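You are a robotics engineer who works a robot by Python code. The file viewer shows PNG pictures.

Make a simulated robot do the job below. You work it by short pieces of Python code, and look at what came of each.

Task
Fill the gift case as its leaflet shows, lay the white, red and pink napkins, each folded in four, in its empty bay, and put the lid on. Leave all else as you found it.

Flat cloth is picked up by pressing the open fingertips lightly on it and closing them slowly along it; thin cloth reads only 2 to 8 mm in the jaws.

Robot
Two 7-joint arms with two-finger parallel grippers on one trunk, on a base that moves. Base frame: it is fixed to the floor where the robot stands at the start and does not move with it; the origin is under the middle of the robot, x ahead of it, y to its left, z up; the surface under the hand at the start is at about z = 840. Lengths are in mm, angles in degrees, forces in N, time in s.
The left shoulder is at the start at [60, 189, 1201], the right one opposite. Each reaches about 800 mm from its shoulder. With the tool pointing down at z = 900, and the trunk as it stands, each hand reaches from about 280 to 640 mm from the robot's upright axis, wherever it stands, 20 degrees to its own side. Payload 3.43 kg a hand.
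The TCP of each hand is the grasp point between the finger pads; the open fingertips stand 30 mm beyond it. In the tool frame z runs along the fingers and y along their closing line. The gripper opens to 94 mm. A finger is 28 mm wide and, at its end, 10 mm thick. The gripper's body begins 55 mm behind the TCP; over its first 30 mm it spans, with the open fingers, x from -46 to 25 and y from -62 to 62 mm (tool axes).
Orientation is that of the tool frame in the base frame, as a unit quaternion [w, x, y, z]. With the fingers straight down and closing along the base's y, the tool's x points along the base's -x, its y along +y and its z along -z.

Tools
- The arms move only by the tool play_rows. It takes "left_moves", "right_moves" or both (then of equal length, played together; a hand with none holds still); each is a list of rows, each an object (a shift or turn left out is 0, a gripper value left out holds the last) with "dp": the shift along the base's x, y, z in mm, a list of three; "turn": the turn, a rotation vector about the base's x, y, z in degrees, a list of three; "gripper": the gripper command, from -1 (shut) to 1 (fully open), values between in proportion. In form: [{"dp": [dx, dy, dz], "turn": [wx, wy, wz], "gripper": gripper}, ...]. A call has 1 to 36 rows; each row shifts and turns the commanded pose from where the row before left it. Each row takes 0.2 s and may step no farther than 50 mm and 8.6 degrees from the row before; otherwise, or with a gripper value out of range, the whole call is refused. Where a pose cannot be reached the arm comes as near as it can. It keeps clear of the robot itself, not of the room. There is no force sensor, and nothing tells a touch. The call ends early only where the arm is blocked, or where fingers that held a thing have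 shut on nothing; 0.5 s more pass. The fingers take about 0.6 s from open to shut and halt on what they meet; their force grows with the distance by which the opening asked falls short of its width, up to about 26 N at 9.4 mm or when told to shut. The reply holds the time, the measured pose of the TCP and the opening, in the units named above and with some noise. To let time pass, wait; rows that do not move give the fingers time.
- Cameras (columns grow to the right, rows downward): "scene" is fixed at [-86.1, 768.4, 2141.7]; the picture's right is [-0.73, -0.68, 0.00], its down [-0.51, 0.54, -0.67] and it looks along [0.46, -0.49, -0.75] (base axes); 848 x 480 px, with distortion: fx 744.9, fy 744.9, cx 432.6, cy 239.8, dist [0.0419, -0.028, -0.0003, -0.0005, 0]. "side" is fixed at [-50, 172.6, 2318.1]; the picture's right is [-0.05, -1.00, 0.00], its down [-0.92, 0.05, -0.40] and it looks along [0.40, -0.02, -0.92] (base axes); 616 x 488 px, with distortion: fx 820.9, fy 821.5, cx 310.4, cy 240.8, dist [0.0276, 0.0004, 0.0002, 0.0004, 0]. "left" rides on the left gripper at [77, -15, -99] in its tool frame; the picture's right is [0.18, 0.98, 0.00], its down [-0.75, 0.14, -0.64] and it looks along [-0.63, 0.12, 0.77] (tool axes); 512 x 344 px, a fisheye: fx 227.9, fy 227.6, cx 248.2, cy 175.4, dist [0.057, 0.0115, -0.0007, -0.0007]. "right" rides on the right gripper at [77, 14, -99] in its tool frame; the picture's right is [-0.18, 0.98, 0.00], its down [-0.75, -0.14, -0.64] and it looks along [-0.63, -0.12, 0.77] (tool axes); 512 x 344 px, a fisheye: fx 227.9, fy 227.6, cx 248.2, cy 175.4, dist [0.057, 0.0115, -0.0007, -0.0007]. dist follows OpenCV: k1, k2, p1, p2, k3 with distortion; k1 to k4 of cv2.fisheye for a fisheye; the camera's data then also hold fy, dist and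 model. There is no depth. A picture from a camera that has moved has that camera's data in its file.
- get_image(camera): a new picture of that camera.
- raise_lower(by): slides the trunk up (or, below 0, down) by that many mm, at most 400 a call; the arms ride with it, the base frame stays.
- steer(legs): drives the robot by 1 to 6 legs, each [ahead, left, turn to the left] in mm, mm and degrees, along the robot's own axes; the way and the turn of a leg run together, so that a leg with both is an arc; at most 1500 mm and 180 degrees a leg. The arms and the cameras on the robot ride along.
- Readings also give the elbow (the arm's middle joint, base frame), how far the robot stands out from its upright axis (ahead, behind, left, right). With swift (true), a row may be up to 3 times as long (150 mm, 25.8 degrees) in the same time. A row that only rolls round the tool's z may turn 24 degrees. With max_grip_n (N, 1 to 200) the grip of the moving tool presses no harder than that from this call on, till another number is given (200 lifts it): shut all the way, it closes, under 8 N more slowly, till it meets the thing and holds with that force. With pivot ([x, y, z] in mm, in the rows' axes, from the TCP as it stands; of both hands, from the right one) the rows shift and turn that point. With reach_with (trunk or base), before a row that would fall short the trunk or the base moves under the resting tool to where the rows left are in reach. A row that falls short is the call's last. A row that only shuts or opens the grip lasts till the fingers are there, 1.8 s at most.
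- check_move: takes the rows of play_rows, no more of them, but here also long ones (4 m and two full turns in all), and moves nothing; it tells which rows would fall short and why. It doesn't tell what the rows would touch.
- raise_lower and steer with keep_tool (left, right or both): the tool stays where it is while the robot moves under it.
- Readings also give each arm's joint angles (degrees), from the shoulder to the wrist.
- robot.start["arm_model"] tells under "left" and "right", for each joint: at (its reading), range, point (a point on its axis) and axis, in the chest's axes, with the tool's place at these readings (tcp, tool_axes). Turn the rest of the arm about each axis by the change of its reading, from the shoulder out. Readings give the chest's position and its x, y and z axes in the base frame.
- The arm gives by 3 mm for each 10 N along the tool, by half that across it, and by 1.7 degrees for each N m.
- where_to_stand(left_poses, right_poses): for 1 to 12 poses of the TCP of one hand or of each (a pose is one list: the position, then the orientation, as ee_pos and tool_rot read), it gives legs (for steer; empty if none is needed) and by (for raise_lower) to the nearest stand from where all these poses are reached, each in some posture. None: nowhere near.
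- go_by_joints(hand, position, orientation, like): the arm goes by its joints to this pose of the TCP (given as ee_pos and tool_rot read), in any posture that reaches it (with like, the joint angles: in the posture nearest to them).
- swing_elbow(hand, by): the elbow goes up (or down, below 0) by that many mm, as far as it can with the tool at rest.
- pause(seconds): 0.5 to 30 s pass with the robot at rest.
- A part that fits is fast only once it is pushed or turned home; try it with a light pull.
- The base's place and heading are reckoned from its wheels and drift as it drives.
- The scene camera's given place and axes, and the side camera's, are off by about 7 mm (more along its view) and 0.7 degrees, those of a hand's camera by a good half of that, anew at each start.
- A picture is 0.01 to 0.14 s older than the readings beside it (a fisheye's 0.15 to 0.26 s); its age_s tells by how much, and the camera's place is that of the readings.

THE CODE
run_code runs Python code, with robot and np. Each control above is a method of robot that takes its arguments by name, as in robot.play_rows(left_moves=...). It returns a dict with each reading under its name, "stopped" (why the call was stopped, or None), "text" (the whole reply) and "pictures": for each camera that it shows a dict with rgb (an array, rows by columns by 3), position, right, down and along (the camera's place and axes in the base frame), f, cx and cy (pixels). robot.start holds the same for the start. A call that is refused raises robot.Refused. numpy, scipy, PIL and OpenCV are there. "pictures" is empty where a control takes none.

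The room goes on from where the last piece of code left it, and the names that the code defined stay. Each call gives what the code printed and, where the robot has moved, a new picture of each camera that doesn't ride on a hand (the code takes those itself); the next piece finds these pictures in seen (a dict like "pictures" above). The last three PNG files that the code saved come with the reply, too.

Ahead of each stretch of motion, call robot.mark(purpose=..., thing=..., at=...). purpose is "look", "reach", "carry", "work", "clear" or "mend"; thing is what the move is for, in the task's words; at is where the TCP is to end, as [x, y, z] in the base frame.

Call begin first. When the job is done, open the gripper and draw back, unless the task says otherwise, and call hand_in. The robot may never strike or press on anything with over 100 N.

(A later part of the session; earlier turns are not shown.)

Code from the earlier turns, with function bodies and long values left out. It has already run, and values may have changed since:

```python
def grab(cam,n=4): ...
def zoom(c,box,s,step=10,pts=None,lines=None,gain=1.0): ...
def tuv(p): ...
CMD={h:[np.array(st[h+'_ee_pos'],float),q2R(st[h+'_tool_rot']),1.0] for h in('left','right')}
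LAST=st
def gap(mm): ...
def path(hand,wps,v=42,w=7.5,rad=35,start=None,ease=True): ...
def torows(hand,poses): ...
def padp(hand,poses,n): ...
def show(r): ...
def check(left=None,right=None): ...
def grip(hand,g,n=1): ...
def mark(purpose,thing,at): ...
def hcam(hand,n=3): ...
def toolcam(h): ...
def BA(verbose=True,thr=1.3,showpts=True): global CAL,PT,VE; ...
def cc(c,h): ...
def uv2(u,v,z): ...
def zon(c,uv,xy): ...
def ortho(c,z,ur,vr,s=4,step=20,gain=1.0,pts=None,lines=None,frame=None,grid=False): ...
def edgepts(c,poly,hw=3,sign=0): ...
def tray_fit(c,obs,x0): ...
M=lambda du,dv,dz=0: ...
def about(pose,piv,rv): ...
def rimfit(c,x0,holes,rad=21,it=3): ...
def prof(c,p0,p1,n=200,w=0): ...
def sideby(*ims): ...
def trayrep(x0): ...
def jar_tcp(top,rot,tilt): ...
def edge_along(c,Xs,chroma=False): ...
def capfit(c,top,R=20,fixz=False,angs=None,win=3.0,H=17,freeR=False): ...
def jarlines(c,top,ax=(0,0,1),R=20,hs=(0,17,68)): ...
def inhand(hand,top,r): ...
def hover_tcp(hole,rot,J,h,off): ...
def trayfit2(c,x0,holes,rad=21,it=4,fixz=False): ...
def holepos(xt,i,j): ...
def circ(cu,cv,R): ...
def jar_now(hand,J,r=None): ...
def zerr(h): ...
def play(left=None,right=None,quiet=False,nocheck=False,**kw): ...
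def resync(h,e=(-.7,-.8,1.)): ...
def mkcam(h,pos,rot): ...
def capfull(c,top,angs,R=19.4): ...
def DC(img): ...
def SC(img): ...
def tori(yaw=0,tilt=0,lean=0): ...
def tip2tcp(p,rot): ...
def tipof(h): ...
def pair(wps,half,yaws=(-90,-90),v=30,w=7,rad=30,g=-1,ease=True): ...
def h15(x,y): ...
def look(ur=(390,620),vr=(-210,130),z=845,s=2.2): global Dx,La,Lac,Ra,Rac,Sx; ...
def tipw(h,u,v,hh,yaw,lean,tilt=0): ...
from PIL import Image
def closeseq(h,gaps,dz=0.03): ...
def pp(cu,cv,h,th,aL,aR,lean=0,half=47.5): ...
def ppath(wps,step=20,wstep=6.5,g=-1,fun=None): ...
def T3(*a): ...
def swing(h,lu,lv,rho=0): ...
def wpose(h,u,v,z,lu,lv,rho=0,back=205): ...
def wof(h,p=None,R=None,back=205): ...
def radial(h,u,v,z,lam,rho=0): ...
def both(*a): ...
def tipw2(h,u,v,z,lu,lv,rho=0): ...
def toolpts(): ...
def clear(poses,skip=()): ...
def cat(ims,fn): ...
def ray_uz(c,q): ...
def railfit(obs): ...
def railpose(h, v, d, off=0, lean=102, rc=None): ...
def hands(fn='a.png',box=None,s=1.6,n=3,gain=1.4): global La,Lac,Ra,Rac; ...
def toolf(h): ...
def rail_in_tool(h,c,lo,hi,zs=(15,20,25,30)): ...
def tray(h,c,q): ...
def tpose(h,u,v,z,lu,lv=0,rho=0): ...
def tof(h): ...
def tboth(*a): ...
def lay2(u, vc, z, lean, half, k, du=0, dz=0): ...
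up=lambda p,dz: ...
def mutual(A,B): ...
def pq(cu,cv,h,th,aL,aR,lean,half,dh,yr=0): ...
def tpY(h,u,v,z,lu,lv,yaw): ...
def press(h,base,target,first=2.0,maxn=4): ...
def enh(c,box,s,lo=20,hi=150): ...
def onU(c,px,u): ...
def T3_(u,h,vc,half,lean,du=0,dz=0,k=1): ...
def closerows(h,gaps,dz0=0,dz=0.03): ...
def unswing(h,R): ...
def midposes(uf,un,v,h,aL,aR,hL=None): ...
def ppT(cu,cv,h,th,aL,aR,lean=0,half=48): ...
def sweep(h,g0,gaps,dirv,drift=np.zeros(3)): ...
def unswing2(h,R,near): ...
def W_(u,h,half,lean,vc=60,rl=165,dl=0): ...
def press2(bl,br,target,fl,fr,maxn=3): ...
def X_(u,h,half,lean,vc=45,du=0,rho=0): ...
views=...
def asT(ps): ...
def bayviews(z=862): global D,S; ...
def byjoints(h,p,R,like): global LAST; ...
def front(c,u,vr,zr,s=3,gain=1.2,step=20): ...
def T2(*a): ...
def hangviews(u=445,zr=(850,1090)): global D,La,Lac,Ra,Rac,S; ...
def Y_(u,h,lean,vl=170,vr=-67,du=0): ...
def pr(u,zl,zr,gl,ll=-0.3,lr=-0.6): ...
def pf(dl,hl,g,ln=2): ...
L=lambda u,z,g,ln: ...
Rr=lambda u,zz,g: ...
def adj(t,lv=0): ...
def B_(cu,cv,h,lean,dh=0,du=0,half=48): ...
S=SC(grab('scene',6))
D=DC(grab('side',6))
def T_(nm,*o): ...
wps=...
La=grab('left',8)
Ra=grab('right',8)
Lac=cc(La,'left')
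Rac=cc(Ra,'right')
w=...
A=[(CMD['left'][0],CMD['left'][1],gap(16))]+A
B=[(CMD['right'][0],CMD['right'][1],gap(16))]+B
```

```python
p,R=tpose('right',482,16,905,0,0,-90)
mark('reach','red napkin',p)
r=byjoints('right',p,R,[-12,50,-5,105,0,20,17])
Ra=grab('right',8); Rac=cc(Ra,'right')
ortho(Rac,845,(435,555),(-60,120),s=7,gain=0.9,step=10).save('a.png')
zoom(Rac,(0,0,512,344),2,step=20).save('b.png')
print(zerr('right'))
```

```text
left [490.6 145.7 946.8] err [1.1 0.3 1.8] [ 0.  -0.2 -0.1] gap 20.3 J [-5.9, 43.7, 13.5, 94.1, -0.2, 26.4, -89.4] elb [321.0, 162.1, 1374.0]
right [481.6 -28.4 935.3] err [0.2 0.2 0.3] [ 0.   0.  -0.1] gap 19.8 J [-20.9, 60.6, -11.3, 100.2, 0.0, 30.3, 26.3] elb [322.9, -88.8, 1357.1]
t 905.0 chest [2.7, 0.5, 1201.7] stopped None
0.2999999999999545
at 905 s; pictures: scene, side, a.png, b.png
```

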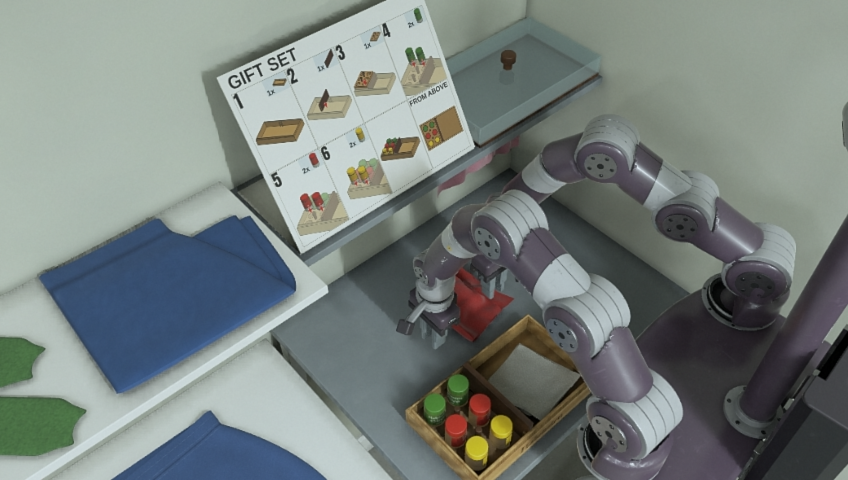

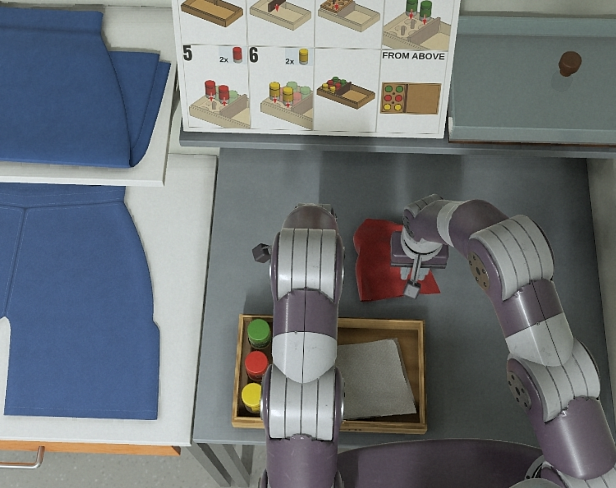

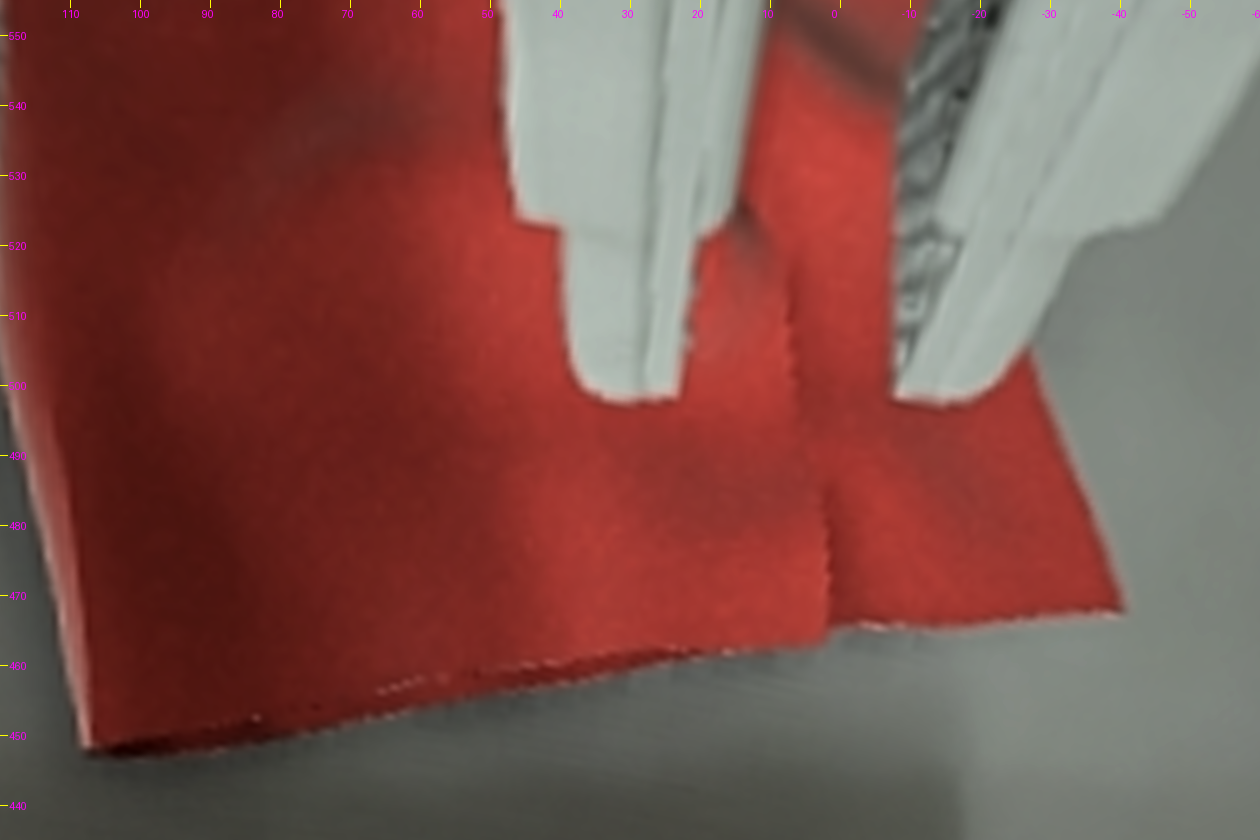

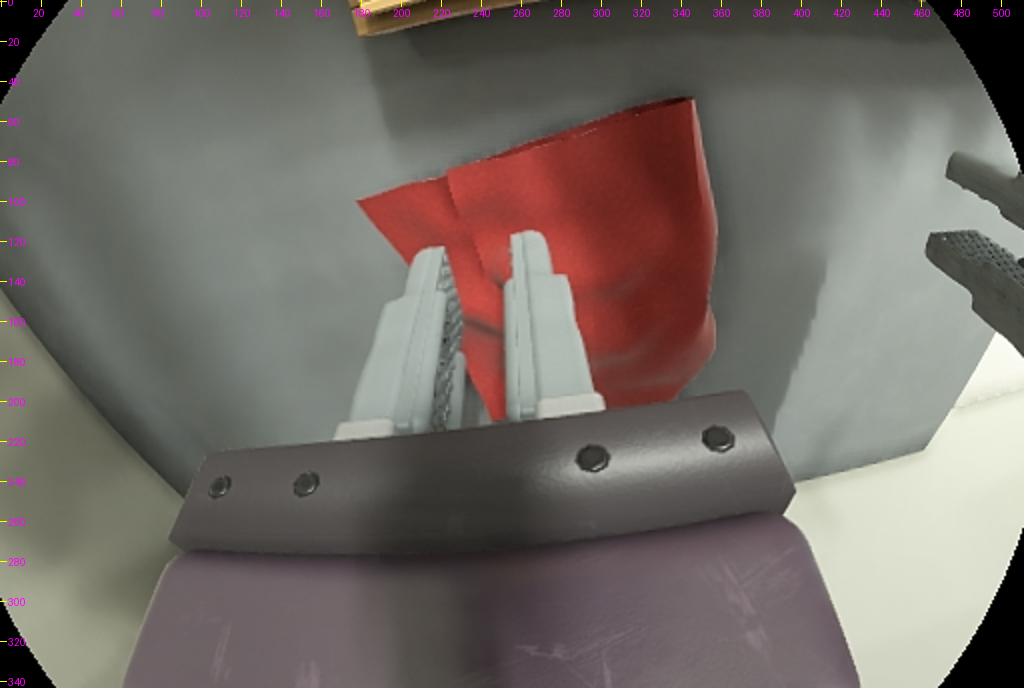

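```python
p,R=tpose('right',476,31,843,0,0,-84)
p1,_=tpose('right',476,31,865,0,0,-84)
mark('reach','red napkin',p)
B=path('right',[(p1,R,gap(44)),(p,R,gap(44))],v=24)
r=play(None,B,max_grip_n=25)
base=zerr('right'); print(base)
press('right',base,1.2,first=2.6)
Ra=grab('right',5); Rac=cc(Ra,'right')
im0=ortho(Rac,843,(440,520),(-60,120),s=6,gain=0.9,step=10)
def asym(h,gaps,keep,dz=0.02):
    # close while the finger on tool side keep(+1: +y, -1: -y, 0: both move) stays put
    p,R,g=CMD[h]; g0=(g+1)/2*94; y=R.apply([0,1,0]); y=y*np.array([1,1,0]); out=[]
    for i,x in enumerate(gaps):
        xx=2 if x==-1 else x
        out.append((p+keep*y*(g0-xx)/2+np.array([0,0,-dz*i]),R,-1 if x==-1 else gap(x)))
    return out
print(gap(47),CMD['right'][1].apply([0,1,0]))
mark('work','red napkin',CMD['right'][0])
r=play(None,asym('right',[40.5,37,33.5,30],0.6))
Ra=grab('right',5); Rac=cc(Ra,'right')
im1=ortho(Rac,843,(440,520),(-60,120),s=6,gain=0.9,step=10)
im=Image.new('RGB',(im0.width,im0.height*2)); im.paste(im0,(0,0)); im.paste(im1,(0,im0.height)); im.save('a.png')
zoom(Rac,(130,60,400,200),5,step=20).save('b.png')
```

```text
left [490.5 145.6 946.8] err [1.  0.2 1.8] [ 0.  -0.2 -0.1] gap 20.3 J [-5.9, 43.7, 13.5, 94.1, -0.2, 26.4, -89.4] elb [321.0, 162.1, 1374.0]
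right [477.6 -12.4 872.9] err [ 0.8  0.7 -0.1] [-0.1  0.3  0.1] gap 44.0 J [-23.0, 69.0, -8.9, 94.1, -0.1, 25.8, 22.3] elb [339.0, -70.0, 1307.9]
t 906.3 chest [2.8, 0.5, 1201.7] stopped None
-0.10000000000002274
right cmd 870.4 rep 871.0 over 0.7
right cmd 869.8 rep 870.5 over 0.77
right cmd 869.3 rep 870.2 over 0.96
0.0 [-0.  1.  0.]
left [490.5 145.6 946.8] err [1.  0.2 1.8] [ 0.  -0.2 -0.1] gap 20.3 J [-5.9, 43.7, 13.5, 94.1, -0.2, 26.4, -89.4] elb [321.0, 162.1, 1374.0]
right [477.2  -9.6 870.2] err [ 0.4 -0.7  0.9] [ 0.2  0.1 -0. ] gap 29.4 J [-23.2, 69.4, -8.7, 93.8, 0.4, 25.4, 22.2] elb [339.2, -68.9, 1306.0]
t 909.0 chest [2.5, 0.4, 1201.7] stopped None
at 909 s; pictures: scene, side, a.png, b.png
```

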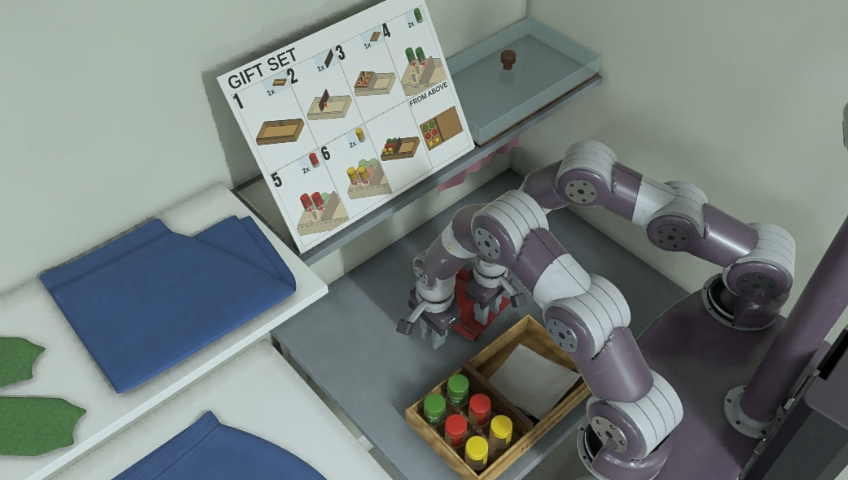

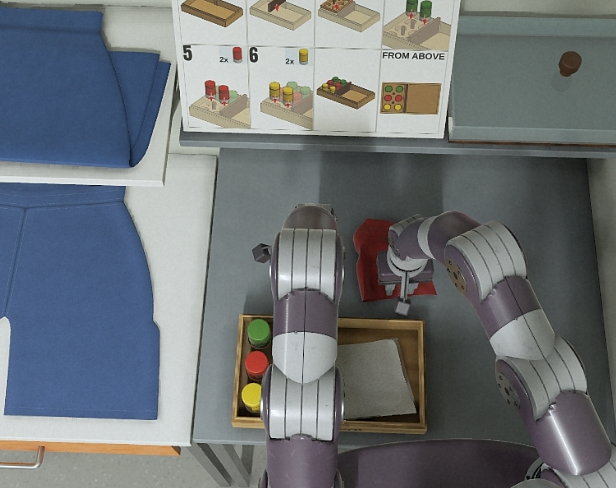

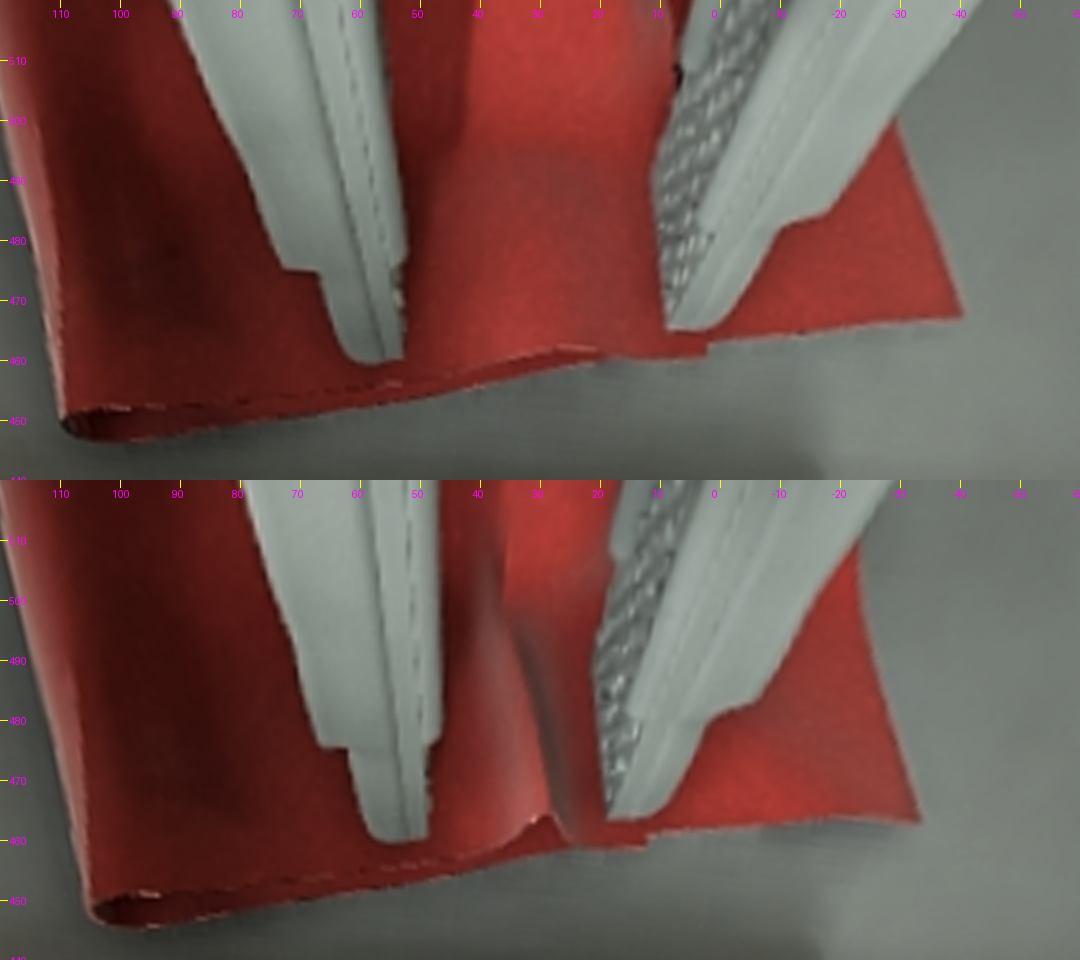

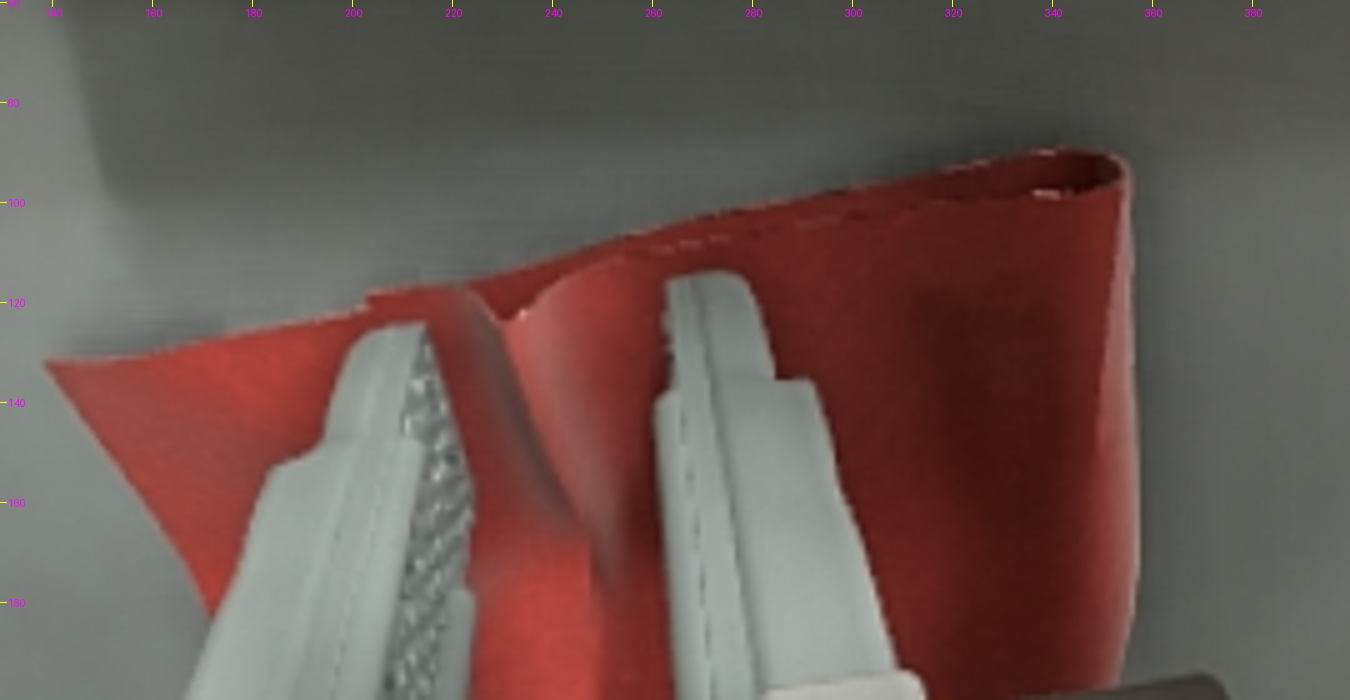

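```python
r=play(None,asym('right',[26.5,23,19.5,16,12.5,-1,-1,-1],-0.3))
Ra=grab('right',5); Rac=cc(Ra,'right')
im0=ortho(Rac,843,(440,520),(-60,120),s=6,gain=0.9,step=10)
if LAST['right_gripper_opening' if 'right_gripper_opening' in LAST else [k for k in LAST if k.startswith('right') and ('open' in k or 'grip' in k)][0]]>0.8:
    p,R,g=CMD['right']
    r=play(None,[(p+M(0,-1,4),R,-1),(p+M(0,-5,10),R,-1),(p+M(0,-10,14),R,-1)])
Ra=grab('right',5); Rac=cc(Ra,'right')
im1=ortho(Rac,843,(440,520),(-60,120),s=6,gain=0.9,step=10)
im=Image.new('RGB',(im0.width,im0.height*2)); im.paste(im0,(0,0)); im.paste(im1,(0,im0.height)); im.save('a.png')
zoom(Rac,(130,60,400,200),5,step=20).save('b.png'); print(tof('right'))
```

```text
left [490.5 145.8 946.8] err [1.  0.4 1.8] [ 0.  -0.2 -0.1] gap 20.3 J [-5.9, 43.7, 13.5, 94.1, -0.2, 26.4, -89.4] elb [321.0, 162.1, 1374.0]
right [477.3 -12.3 870.1] err [0.5 0.8 1. ] [-0.   0.3 -0. ] gap 2.2 J [-22.9, 69.3, -8.6, 93.8, 0.2, 25.7, 22.0] elb [339.9, -69.8, 1306.1]
t 911.6 chest [2.5, 0.7, 1201.7] stopped None
Traceback (most recent call last):
  File "code408", line 4, in <module>
    if LAST['right_gripper_opening' if 'right_gripper_opening' in LAST else [k for k in LAST if k.startswith('right') and ('open' in k or 'grip' in k)][0]]>0.8:
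                                                                            ~~~~~~~~~~~~~~~~~~~~~~~~~~~~~~~~~~~~~~~~~~~~~~~~~~~~~~~~~~~~~~~~~~~~~~~~~~~^^^
IndexError: list index out of range
at 912 s; pictures: scene, side
```

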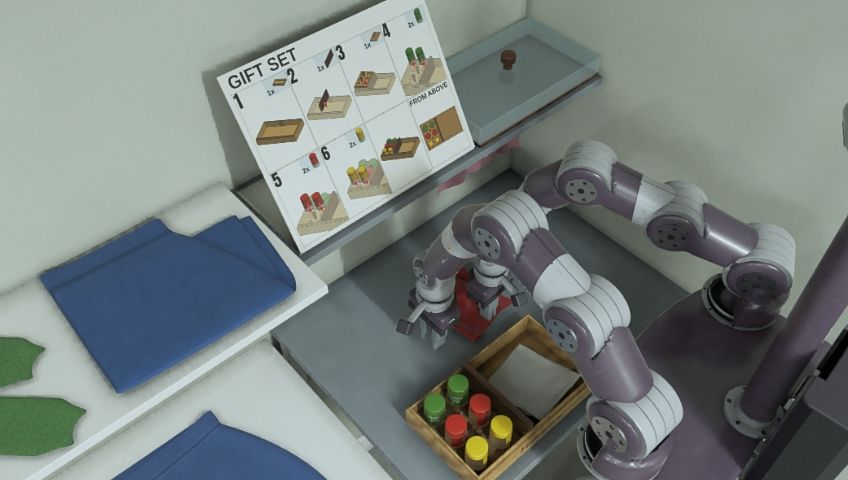

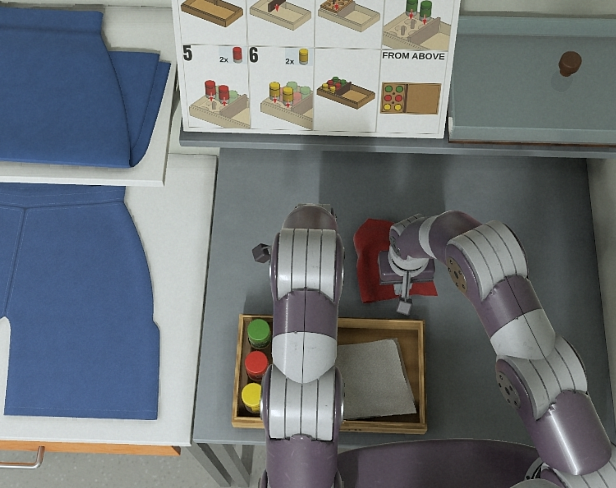

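```python
print([k for k in LAST if k!='pictures'])
p,R,g=CMD['right']
mark('work','red napkin',p+M(0,-10,14))
r=play(None,[(p+M(0,-1,4),R,-1),(p+M(0,-5,10),R,-1),(p+M(0,-10,14),R,-1)])
Ra=grab('right',5); Rac=cc(Ra,'right')
im1=ortho(Rac,843,(440,520),(-60,120),s=6,gain=0.9,step=10)
im=Image.new('RGB',(im0.width,im0.height*2)); im.paste(im0,(0,0)); im.paste(im1,(0,im0.height)); im.save('a.png')
zoom(Rac,(130,60,400,200),5,step=20).save('b.png'); print(tof('right'))
```

```text
['stopped', 'text', 'time_s', 'left_ee_pos', 'left_tool_rot', 'left_finger_gap', 'left_joint angles', 'left_elbow', 'right_ee_pos', 'right_tool_rot', 'right_finger_gap', 'right_joint angles', 'right_elbow', "right joints allow a turn about the tool's z of", 'trunk travel left (down, up)', 'robot x, y, heading', 'stands out', 'chest position', 'chest axes']
left [490.6 145.8 946.8] err [1.1 0.4 1.8] [ 0.  -0.2 -0.1] gap 20.3 J [-5.9, 43.7, 13.5, 94.1, -0.2, 26.4, -89.4] elb [321.0, 162.1, 1374.0]
right [476.  -23.1 883.4] err [ 0.1 -0.   0.3] [-0.   0.3 -0. ] gap 2.2 J [-21.8, 66.6, -8.4, 96.3, 0.1, 25.6, 21.0] elb [338.0, -78.1, 1319.0]
t 912.8 chest [2.8, 0.6, 1201.7] stopped None
[476.   21.  853.1   0.    0.  -84. ]
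at 913 s; pictures: scene, side, a.png, b.png
```

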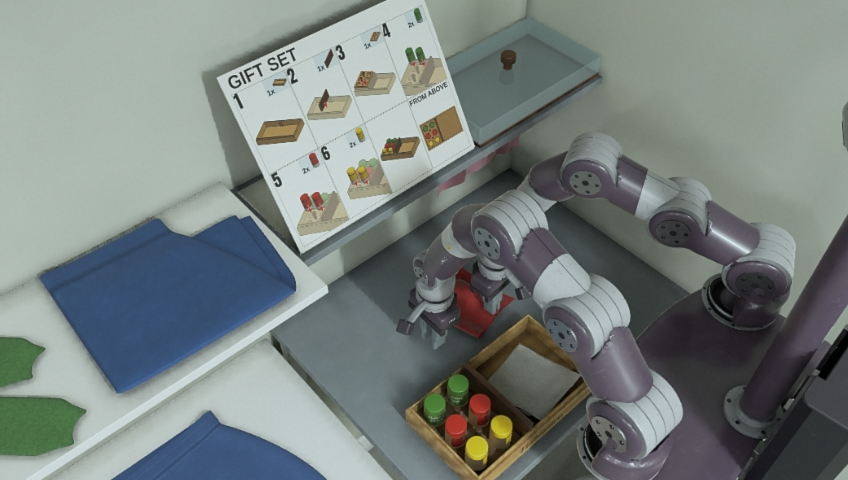

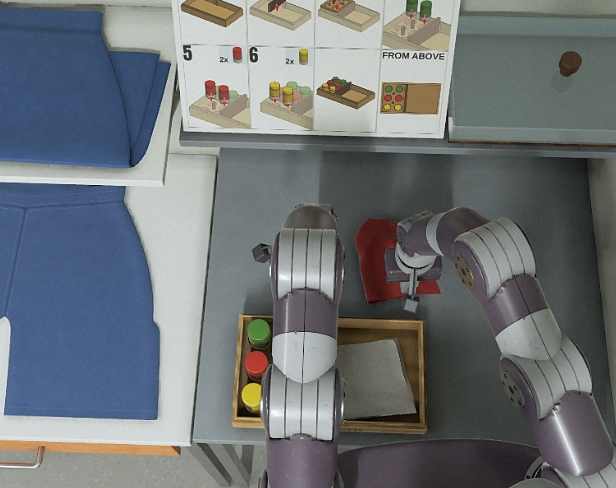

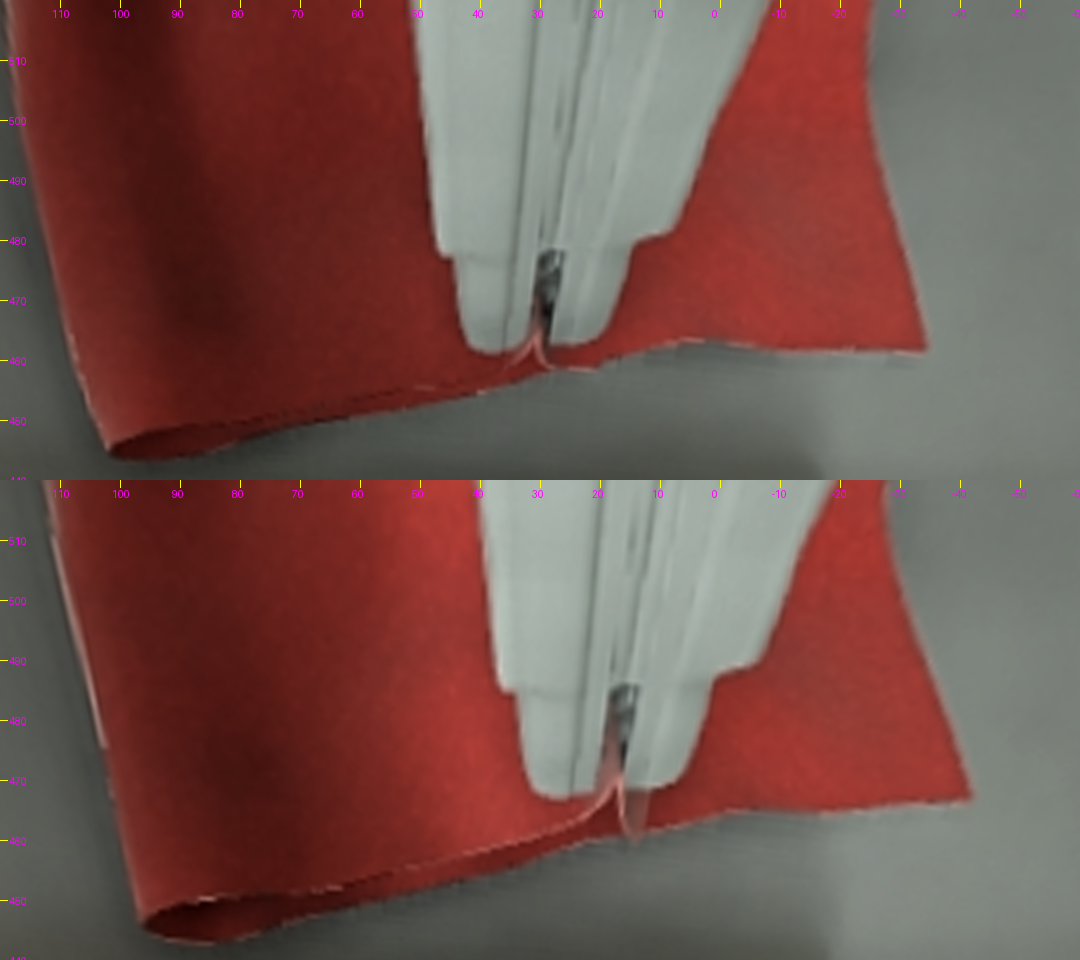

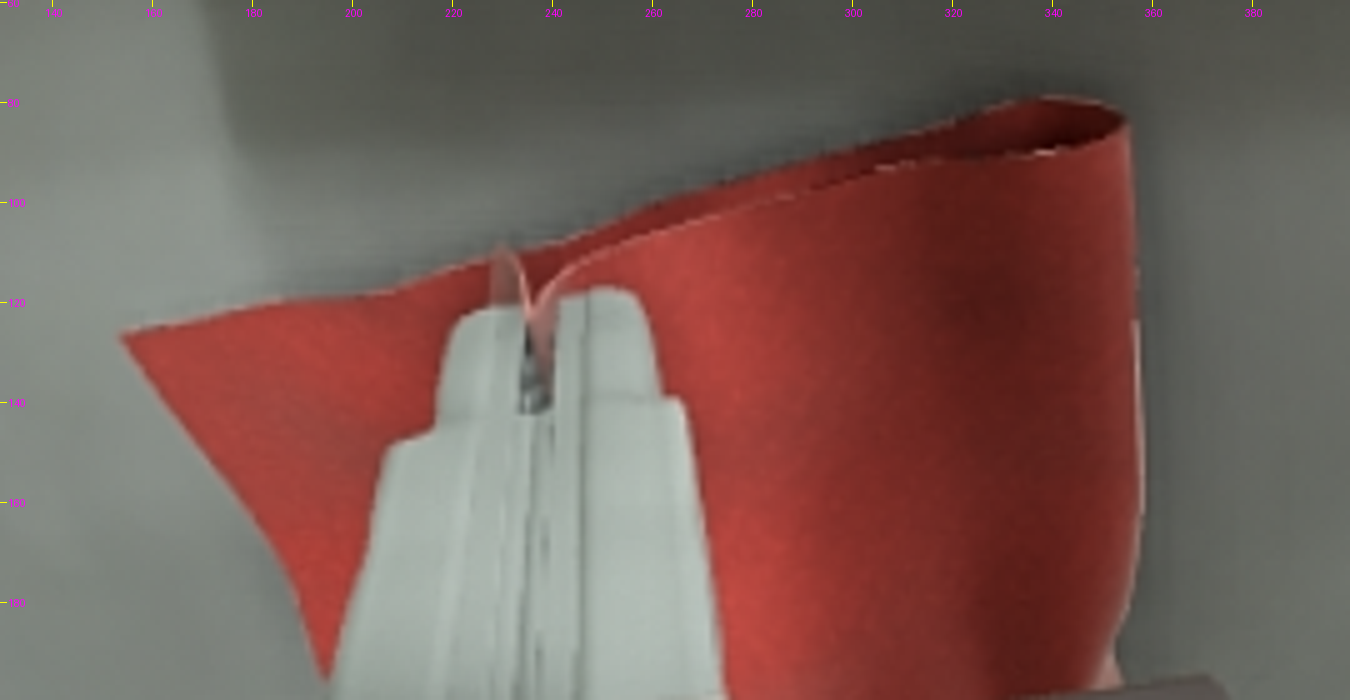

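```python
R=CMD['right'][1]
P=[tpose('right',*x,0,0,-84)[0] for x in ((477.5,11,855),(479,1,853),(480,-5,848),(480,-7,843))]
mark('work','red napkin',P[-1])
r=play(None,[(q,R,-1) for q in P])
Ra=grab('right',5); Rac=cc(Ra,'right')
ortho(Rac,843,(435,540),(-70,120),s=6,gain=0.9,step=10).save('a.png')
D=DC(grab('side',4)); S=SC(grab('scene',4))
cat([ortho(D,845,(420,640),(-70,150),s=3,gain=1.2),ortho(S,845,(420,640),(-70,150),s=3,gain=1.2)],'b.png')
```

```text
left [490.5 145.6 946.9] err [1.  0.2 1.9] [ 0.  -0.2 -0.1] gap 20.3 J [-5.9, 43.7, 13.5, 94.1, -0.2, 26.4, -89.4] elb [321.0, 162.1, 1374.0]
right [477.3 -51.1 873. ] err [-0.   0.2  0. ] [-0.   0.3 -0. ] gap 2.2 J [-18.3, 66.8, -7.1, 97.3, 0.1, 23.2, 17.5] elb [345.1, -93.7, 1315.0]
t 914.2 chest [2.7, 0.5, 1201.7] stopped None
at 914 s; pictures: scene, side, a.png, b.png
```

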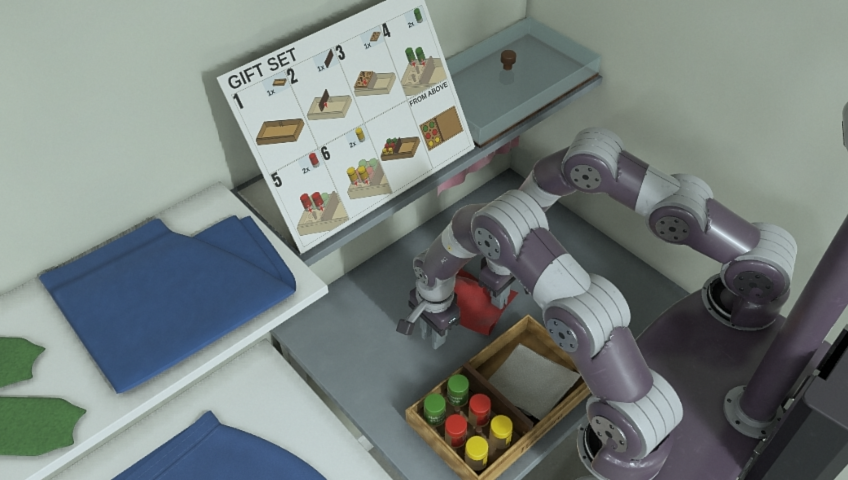

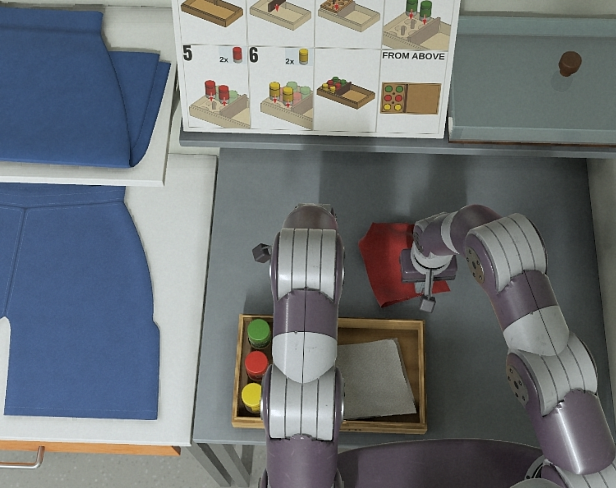

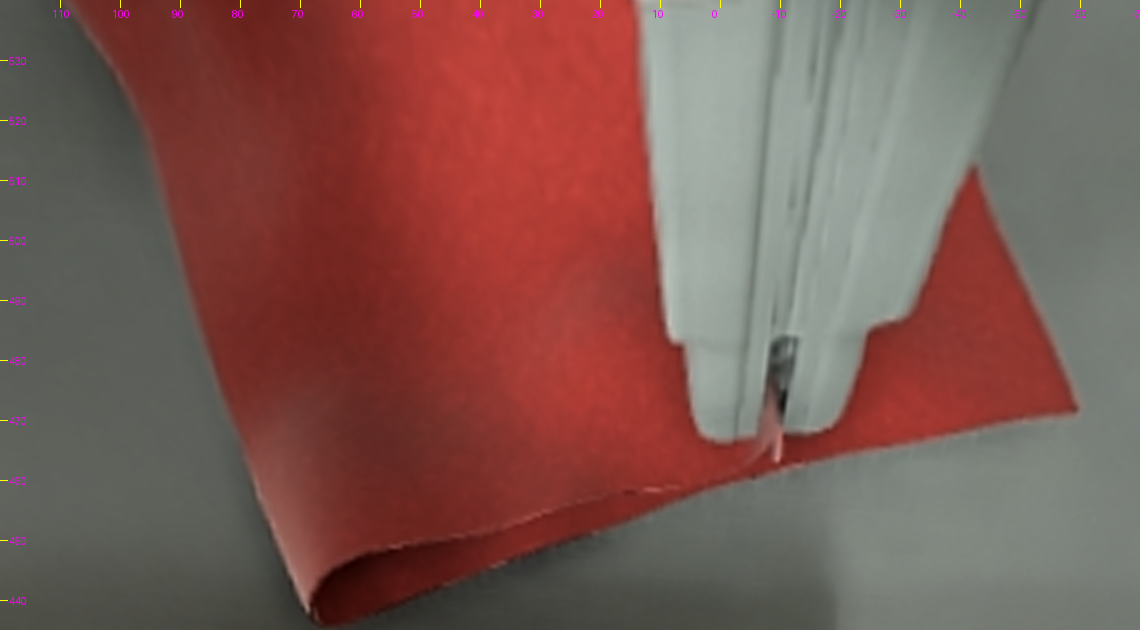

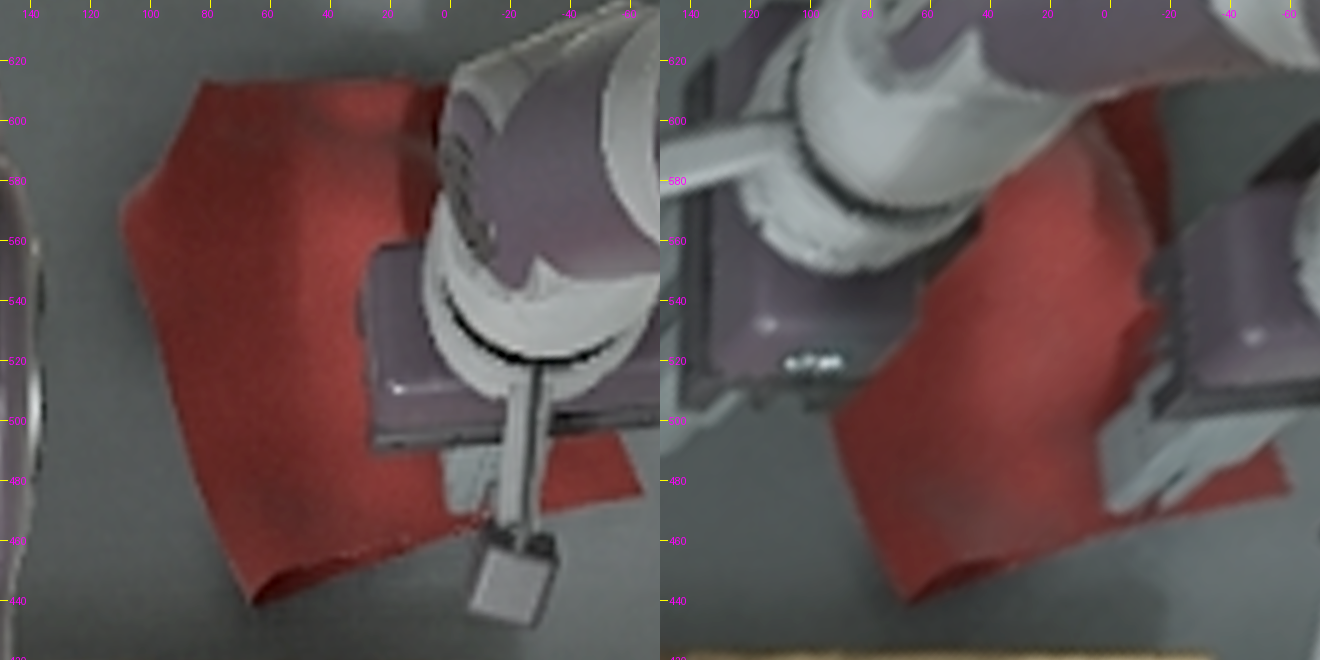

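```python
R=CMD['right'][1]
P=[tpose('right',*x,0,0,-84)[0] for x in ((480,-6,855),(481,-12,866),(483,-24,868),(484,-33,862),(484,-34,854))]
mark('work','red napkin',P[-1])
r=play(None,[(q,R,-1) for q in P])
Ra=grab('right',5); Rac=cc(Ra,'right')
ortho(Rac,843,(425,540),(-90,110),s=6,gain=0.9,step=10).save('a.png')
zoom(Rac,(130,60,400,200),5,step=20).save('b.png')
```

```text
left [490.6 145.6 946.8] err [1.1 0.2 1.8] [ 0.  -0.2 -0.1] gap 20.3 J [-5.9, 43.7, 13.5, 94.1, -0.2, 26.4, -89.4] elb [321.0, 162.1, 1374.0]
right [479.8 -78.6 884.1] err [ 1.  -0.   0.1] [-0.   0.3 -0. ] gap 2.2 J [-14.7, 64.2, -6.3, 99.3, 0.1, 23.0, 14.0] elb [346.1, -114.1, 1325.9]
t 915.6 chest [2.8, 0.4, 1201.7] stopped None
at 916 s; pictures: scene, side, a.png, b.png
```

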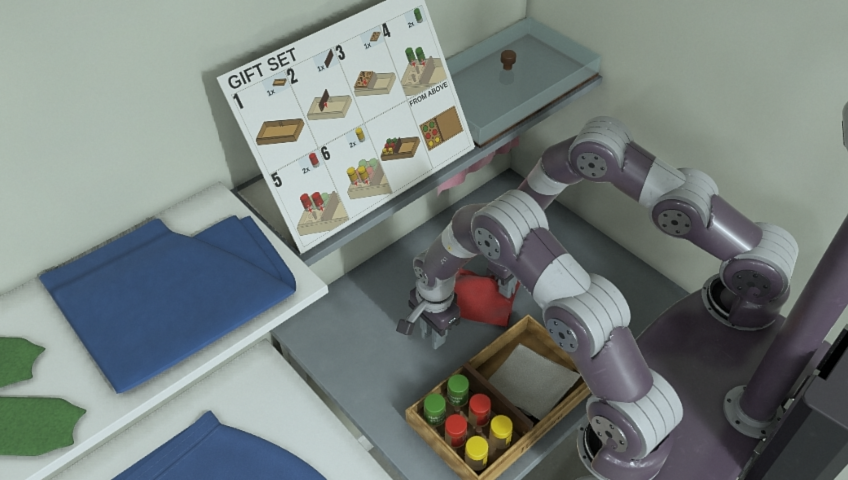

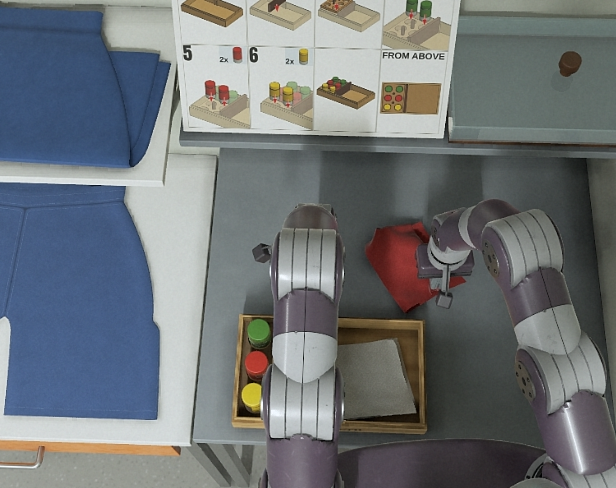

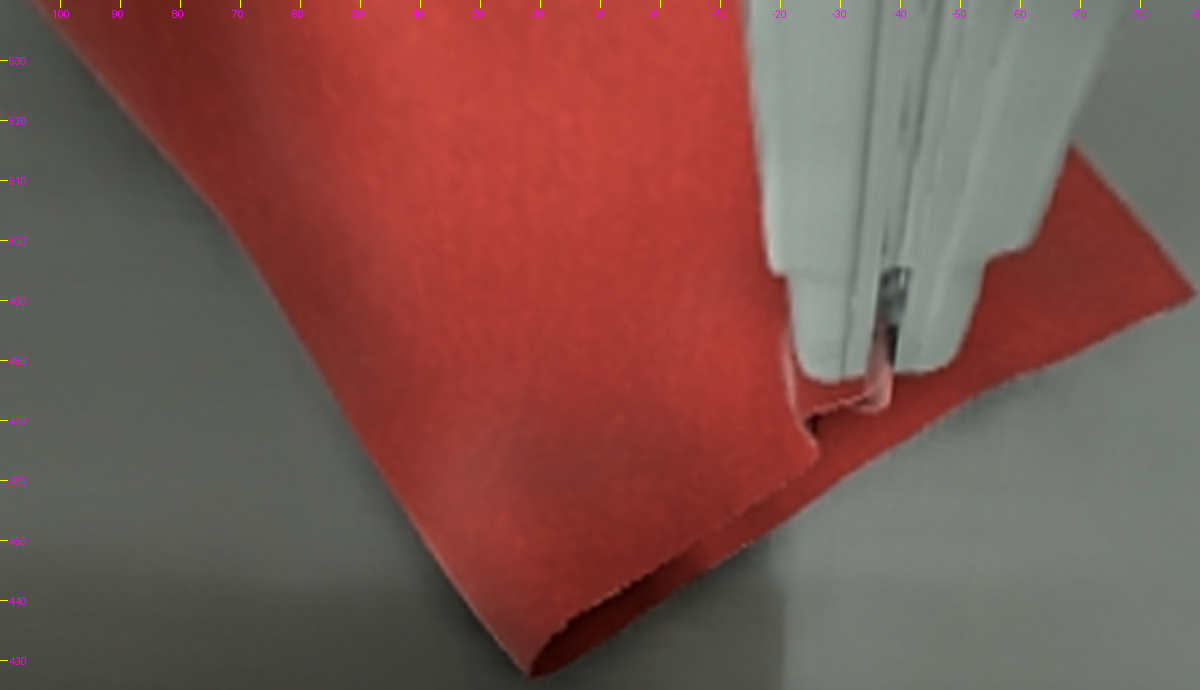

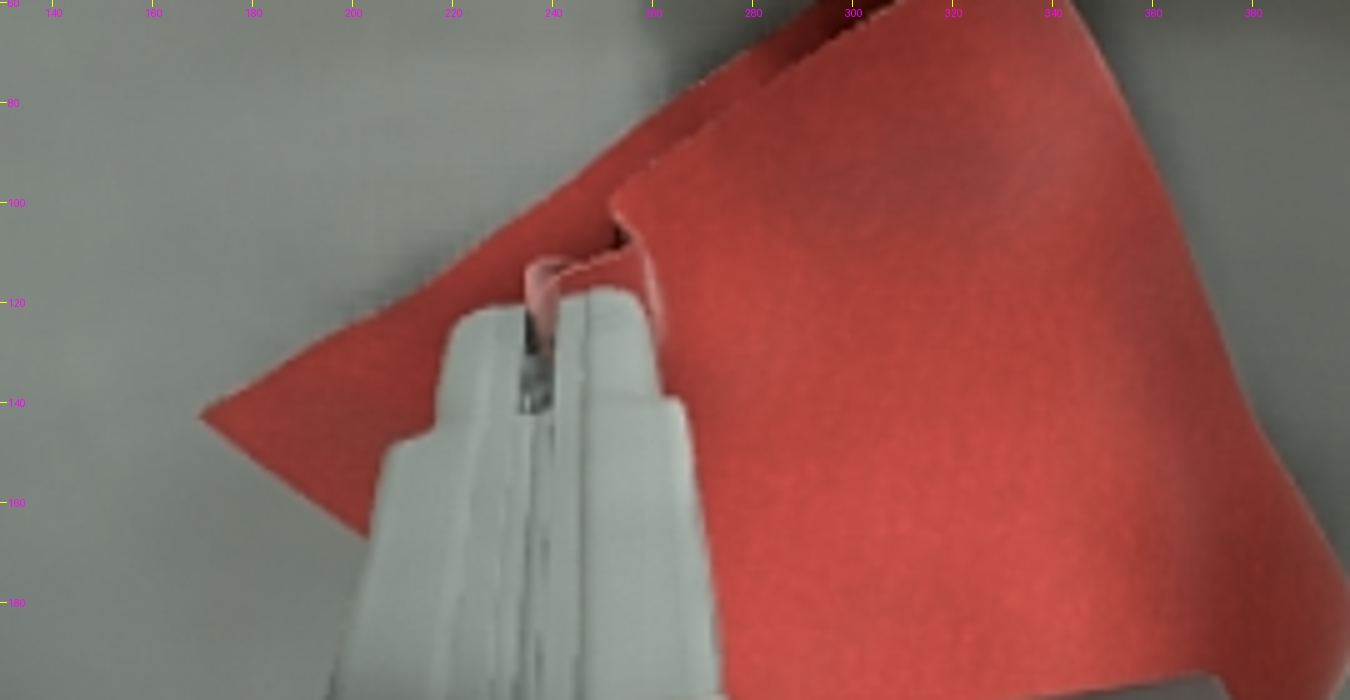

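```python
P=[tpose('right',x[0],x[1],x[2],0,0,x[3]) for x in ((488,-41,856,-77),(495,-51,858,-69),(503,-62,858,-61),(510,-70,856,-55),(512,-72,850,-52))]
mark('work','red napkin',P[-1][0])
r=play(None,[(q,R,-1) for q,R in P])
Ra=grab('right',5); Rac=cc(Ra,'right')
ortho(Rac,843,(425,560),(-130,70),s=6,gain=0.9,step=10).save('a.png')
zoom(Rac,(130,60,400,200),5,step=20).save('b.png')
```

```text
left [490.4 145.5 946.9] err [0.9 0.1 1.9] [ 0.  -0.2 -0.1] gap 20.3 J [-5.9, 43.7, 13.5, 94.1, -0.2, 26.4, -89.4] elb [321.0, 162.1, 1374.0]
right [ 502.5 -118.9  880.8] err [-0.7  0.1  0.8] [-0.1  0.1  0. ] gap 2.2 J [-9.0, 65.9, -6.2, 95.2, -0.3, 25.0, -23.4] elb [356.1, -141.9, 1317.2]
t 917.2 chest [2.7, 0.3, 1201.7] stopped None
at 917 s; pictures: scene, side, a.png, b.png
```

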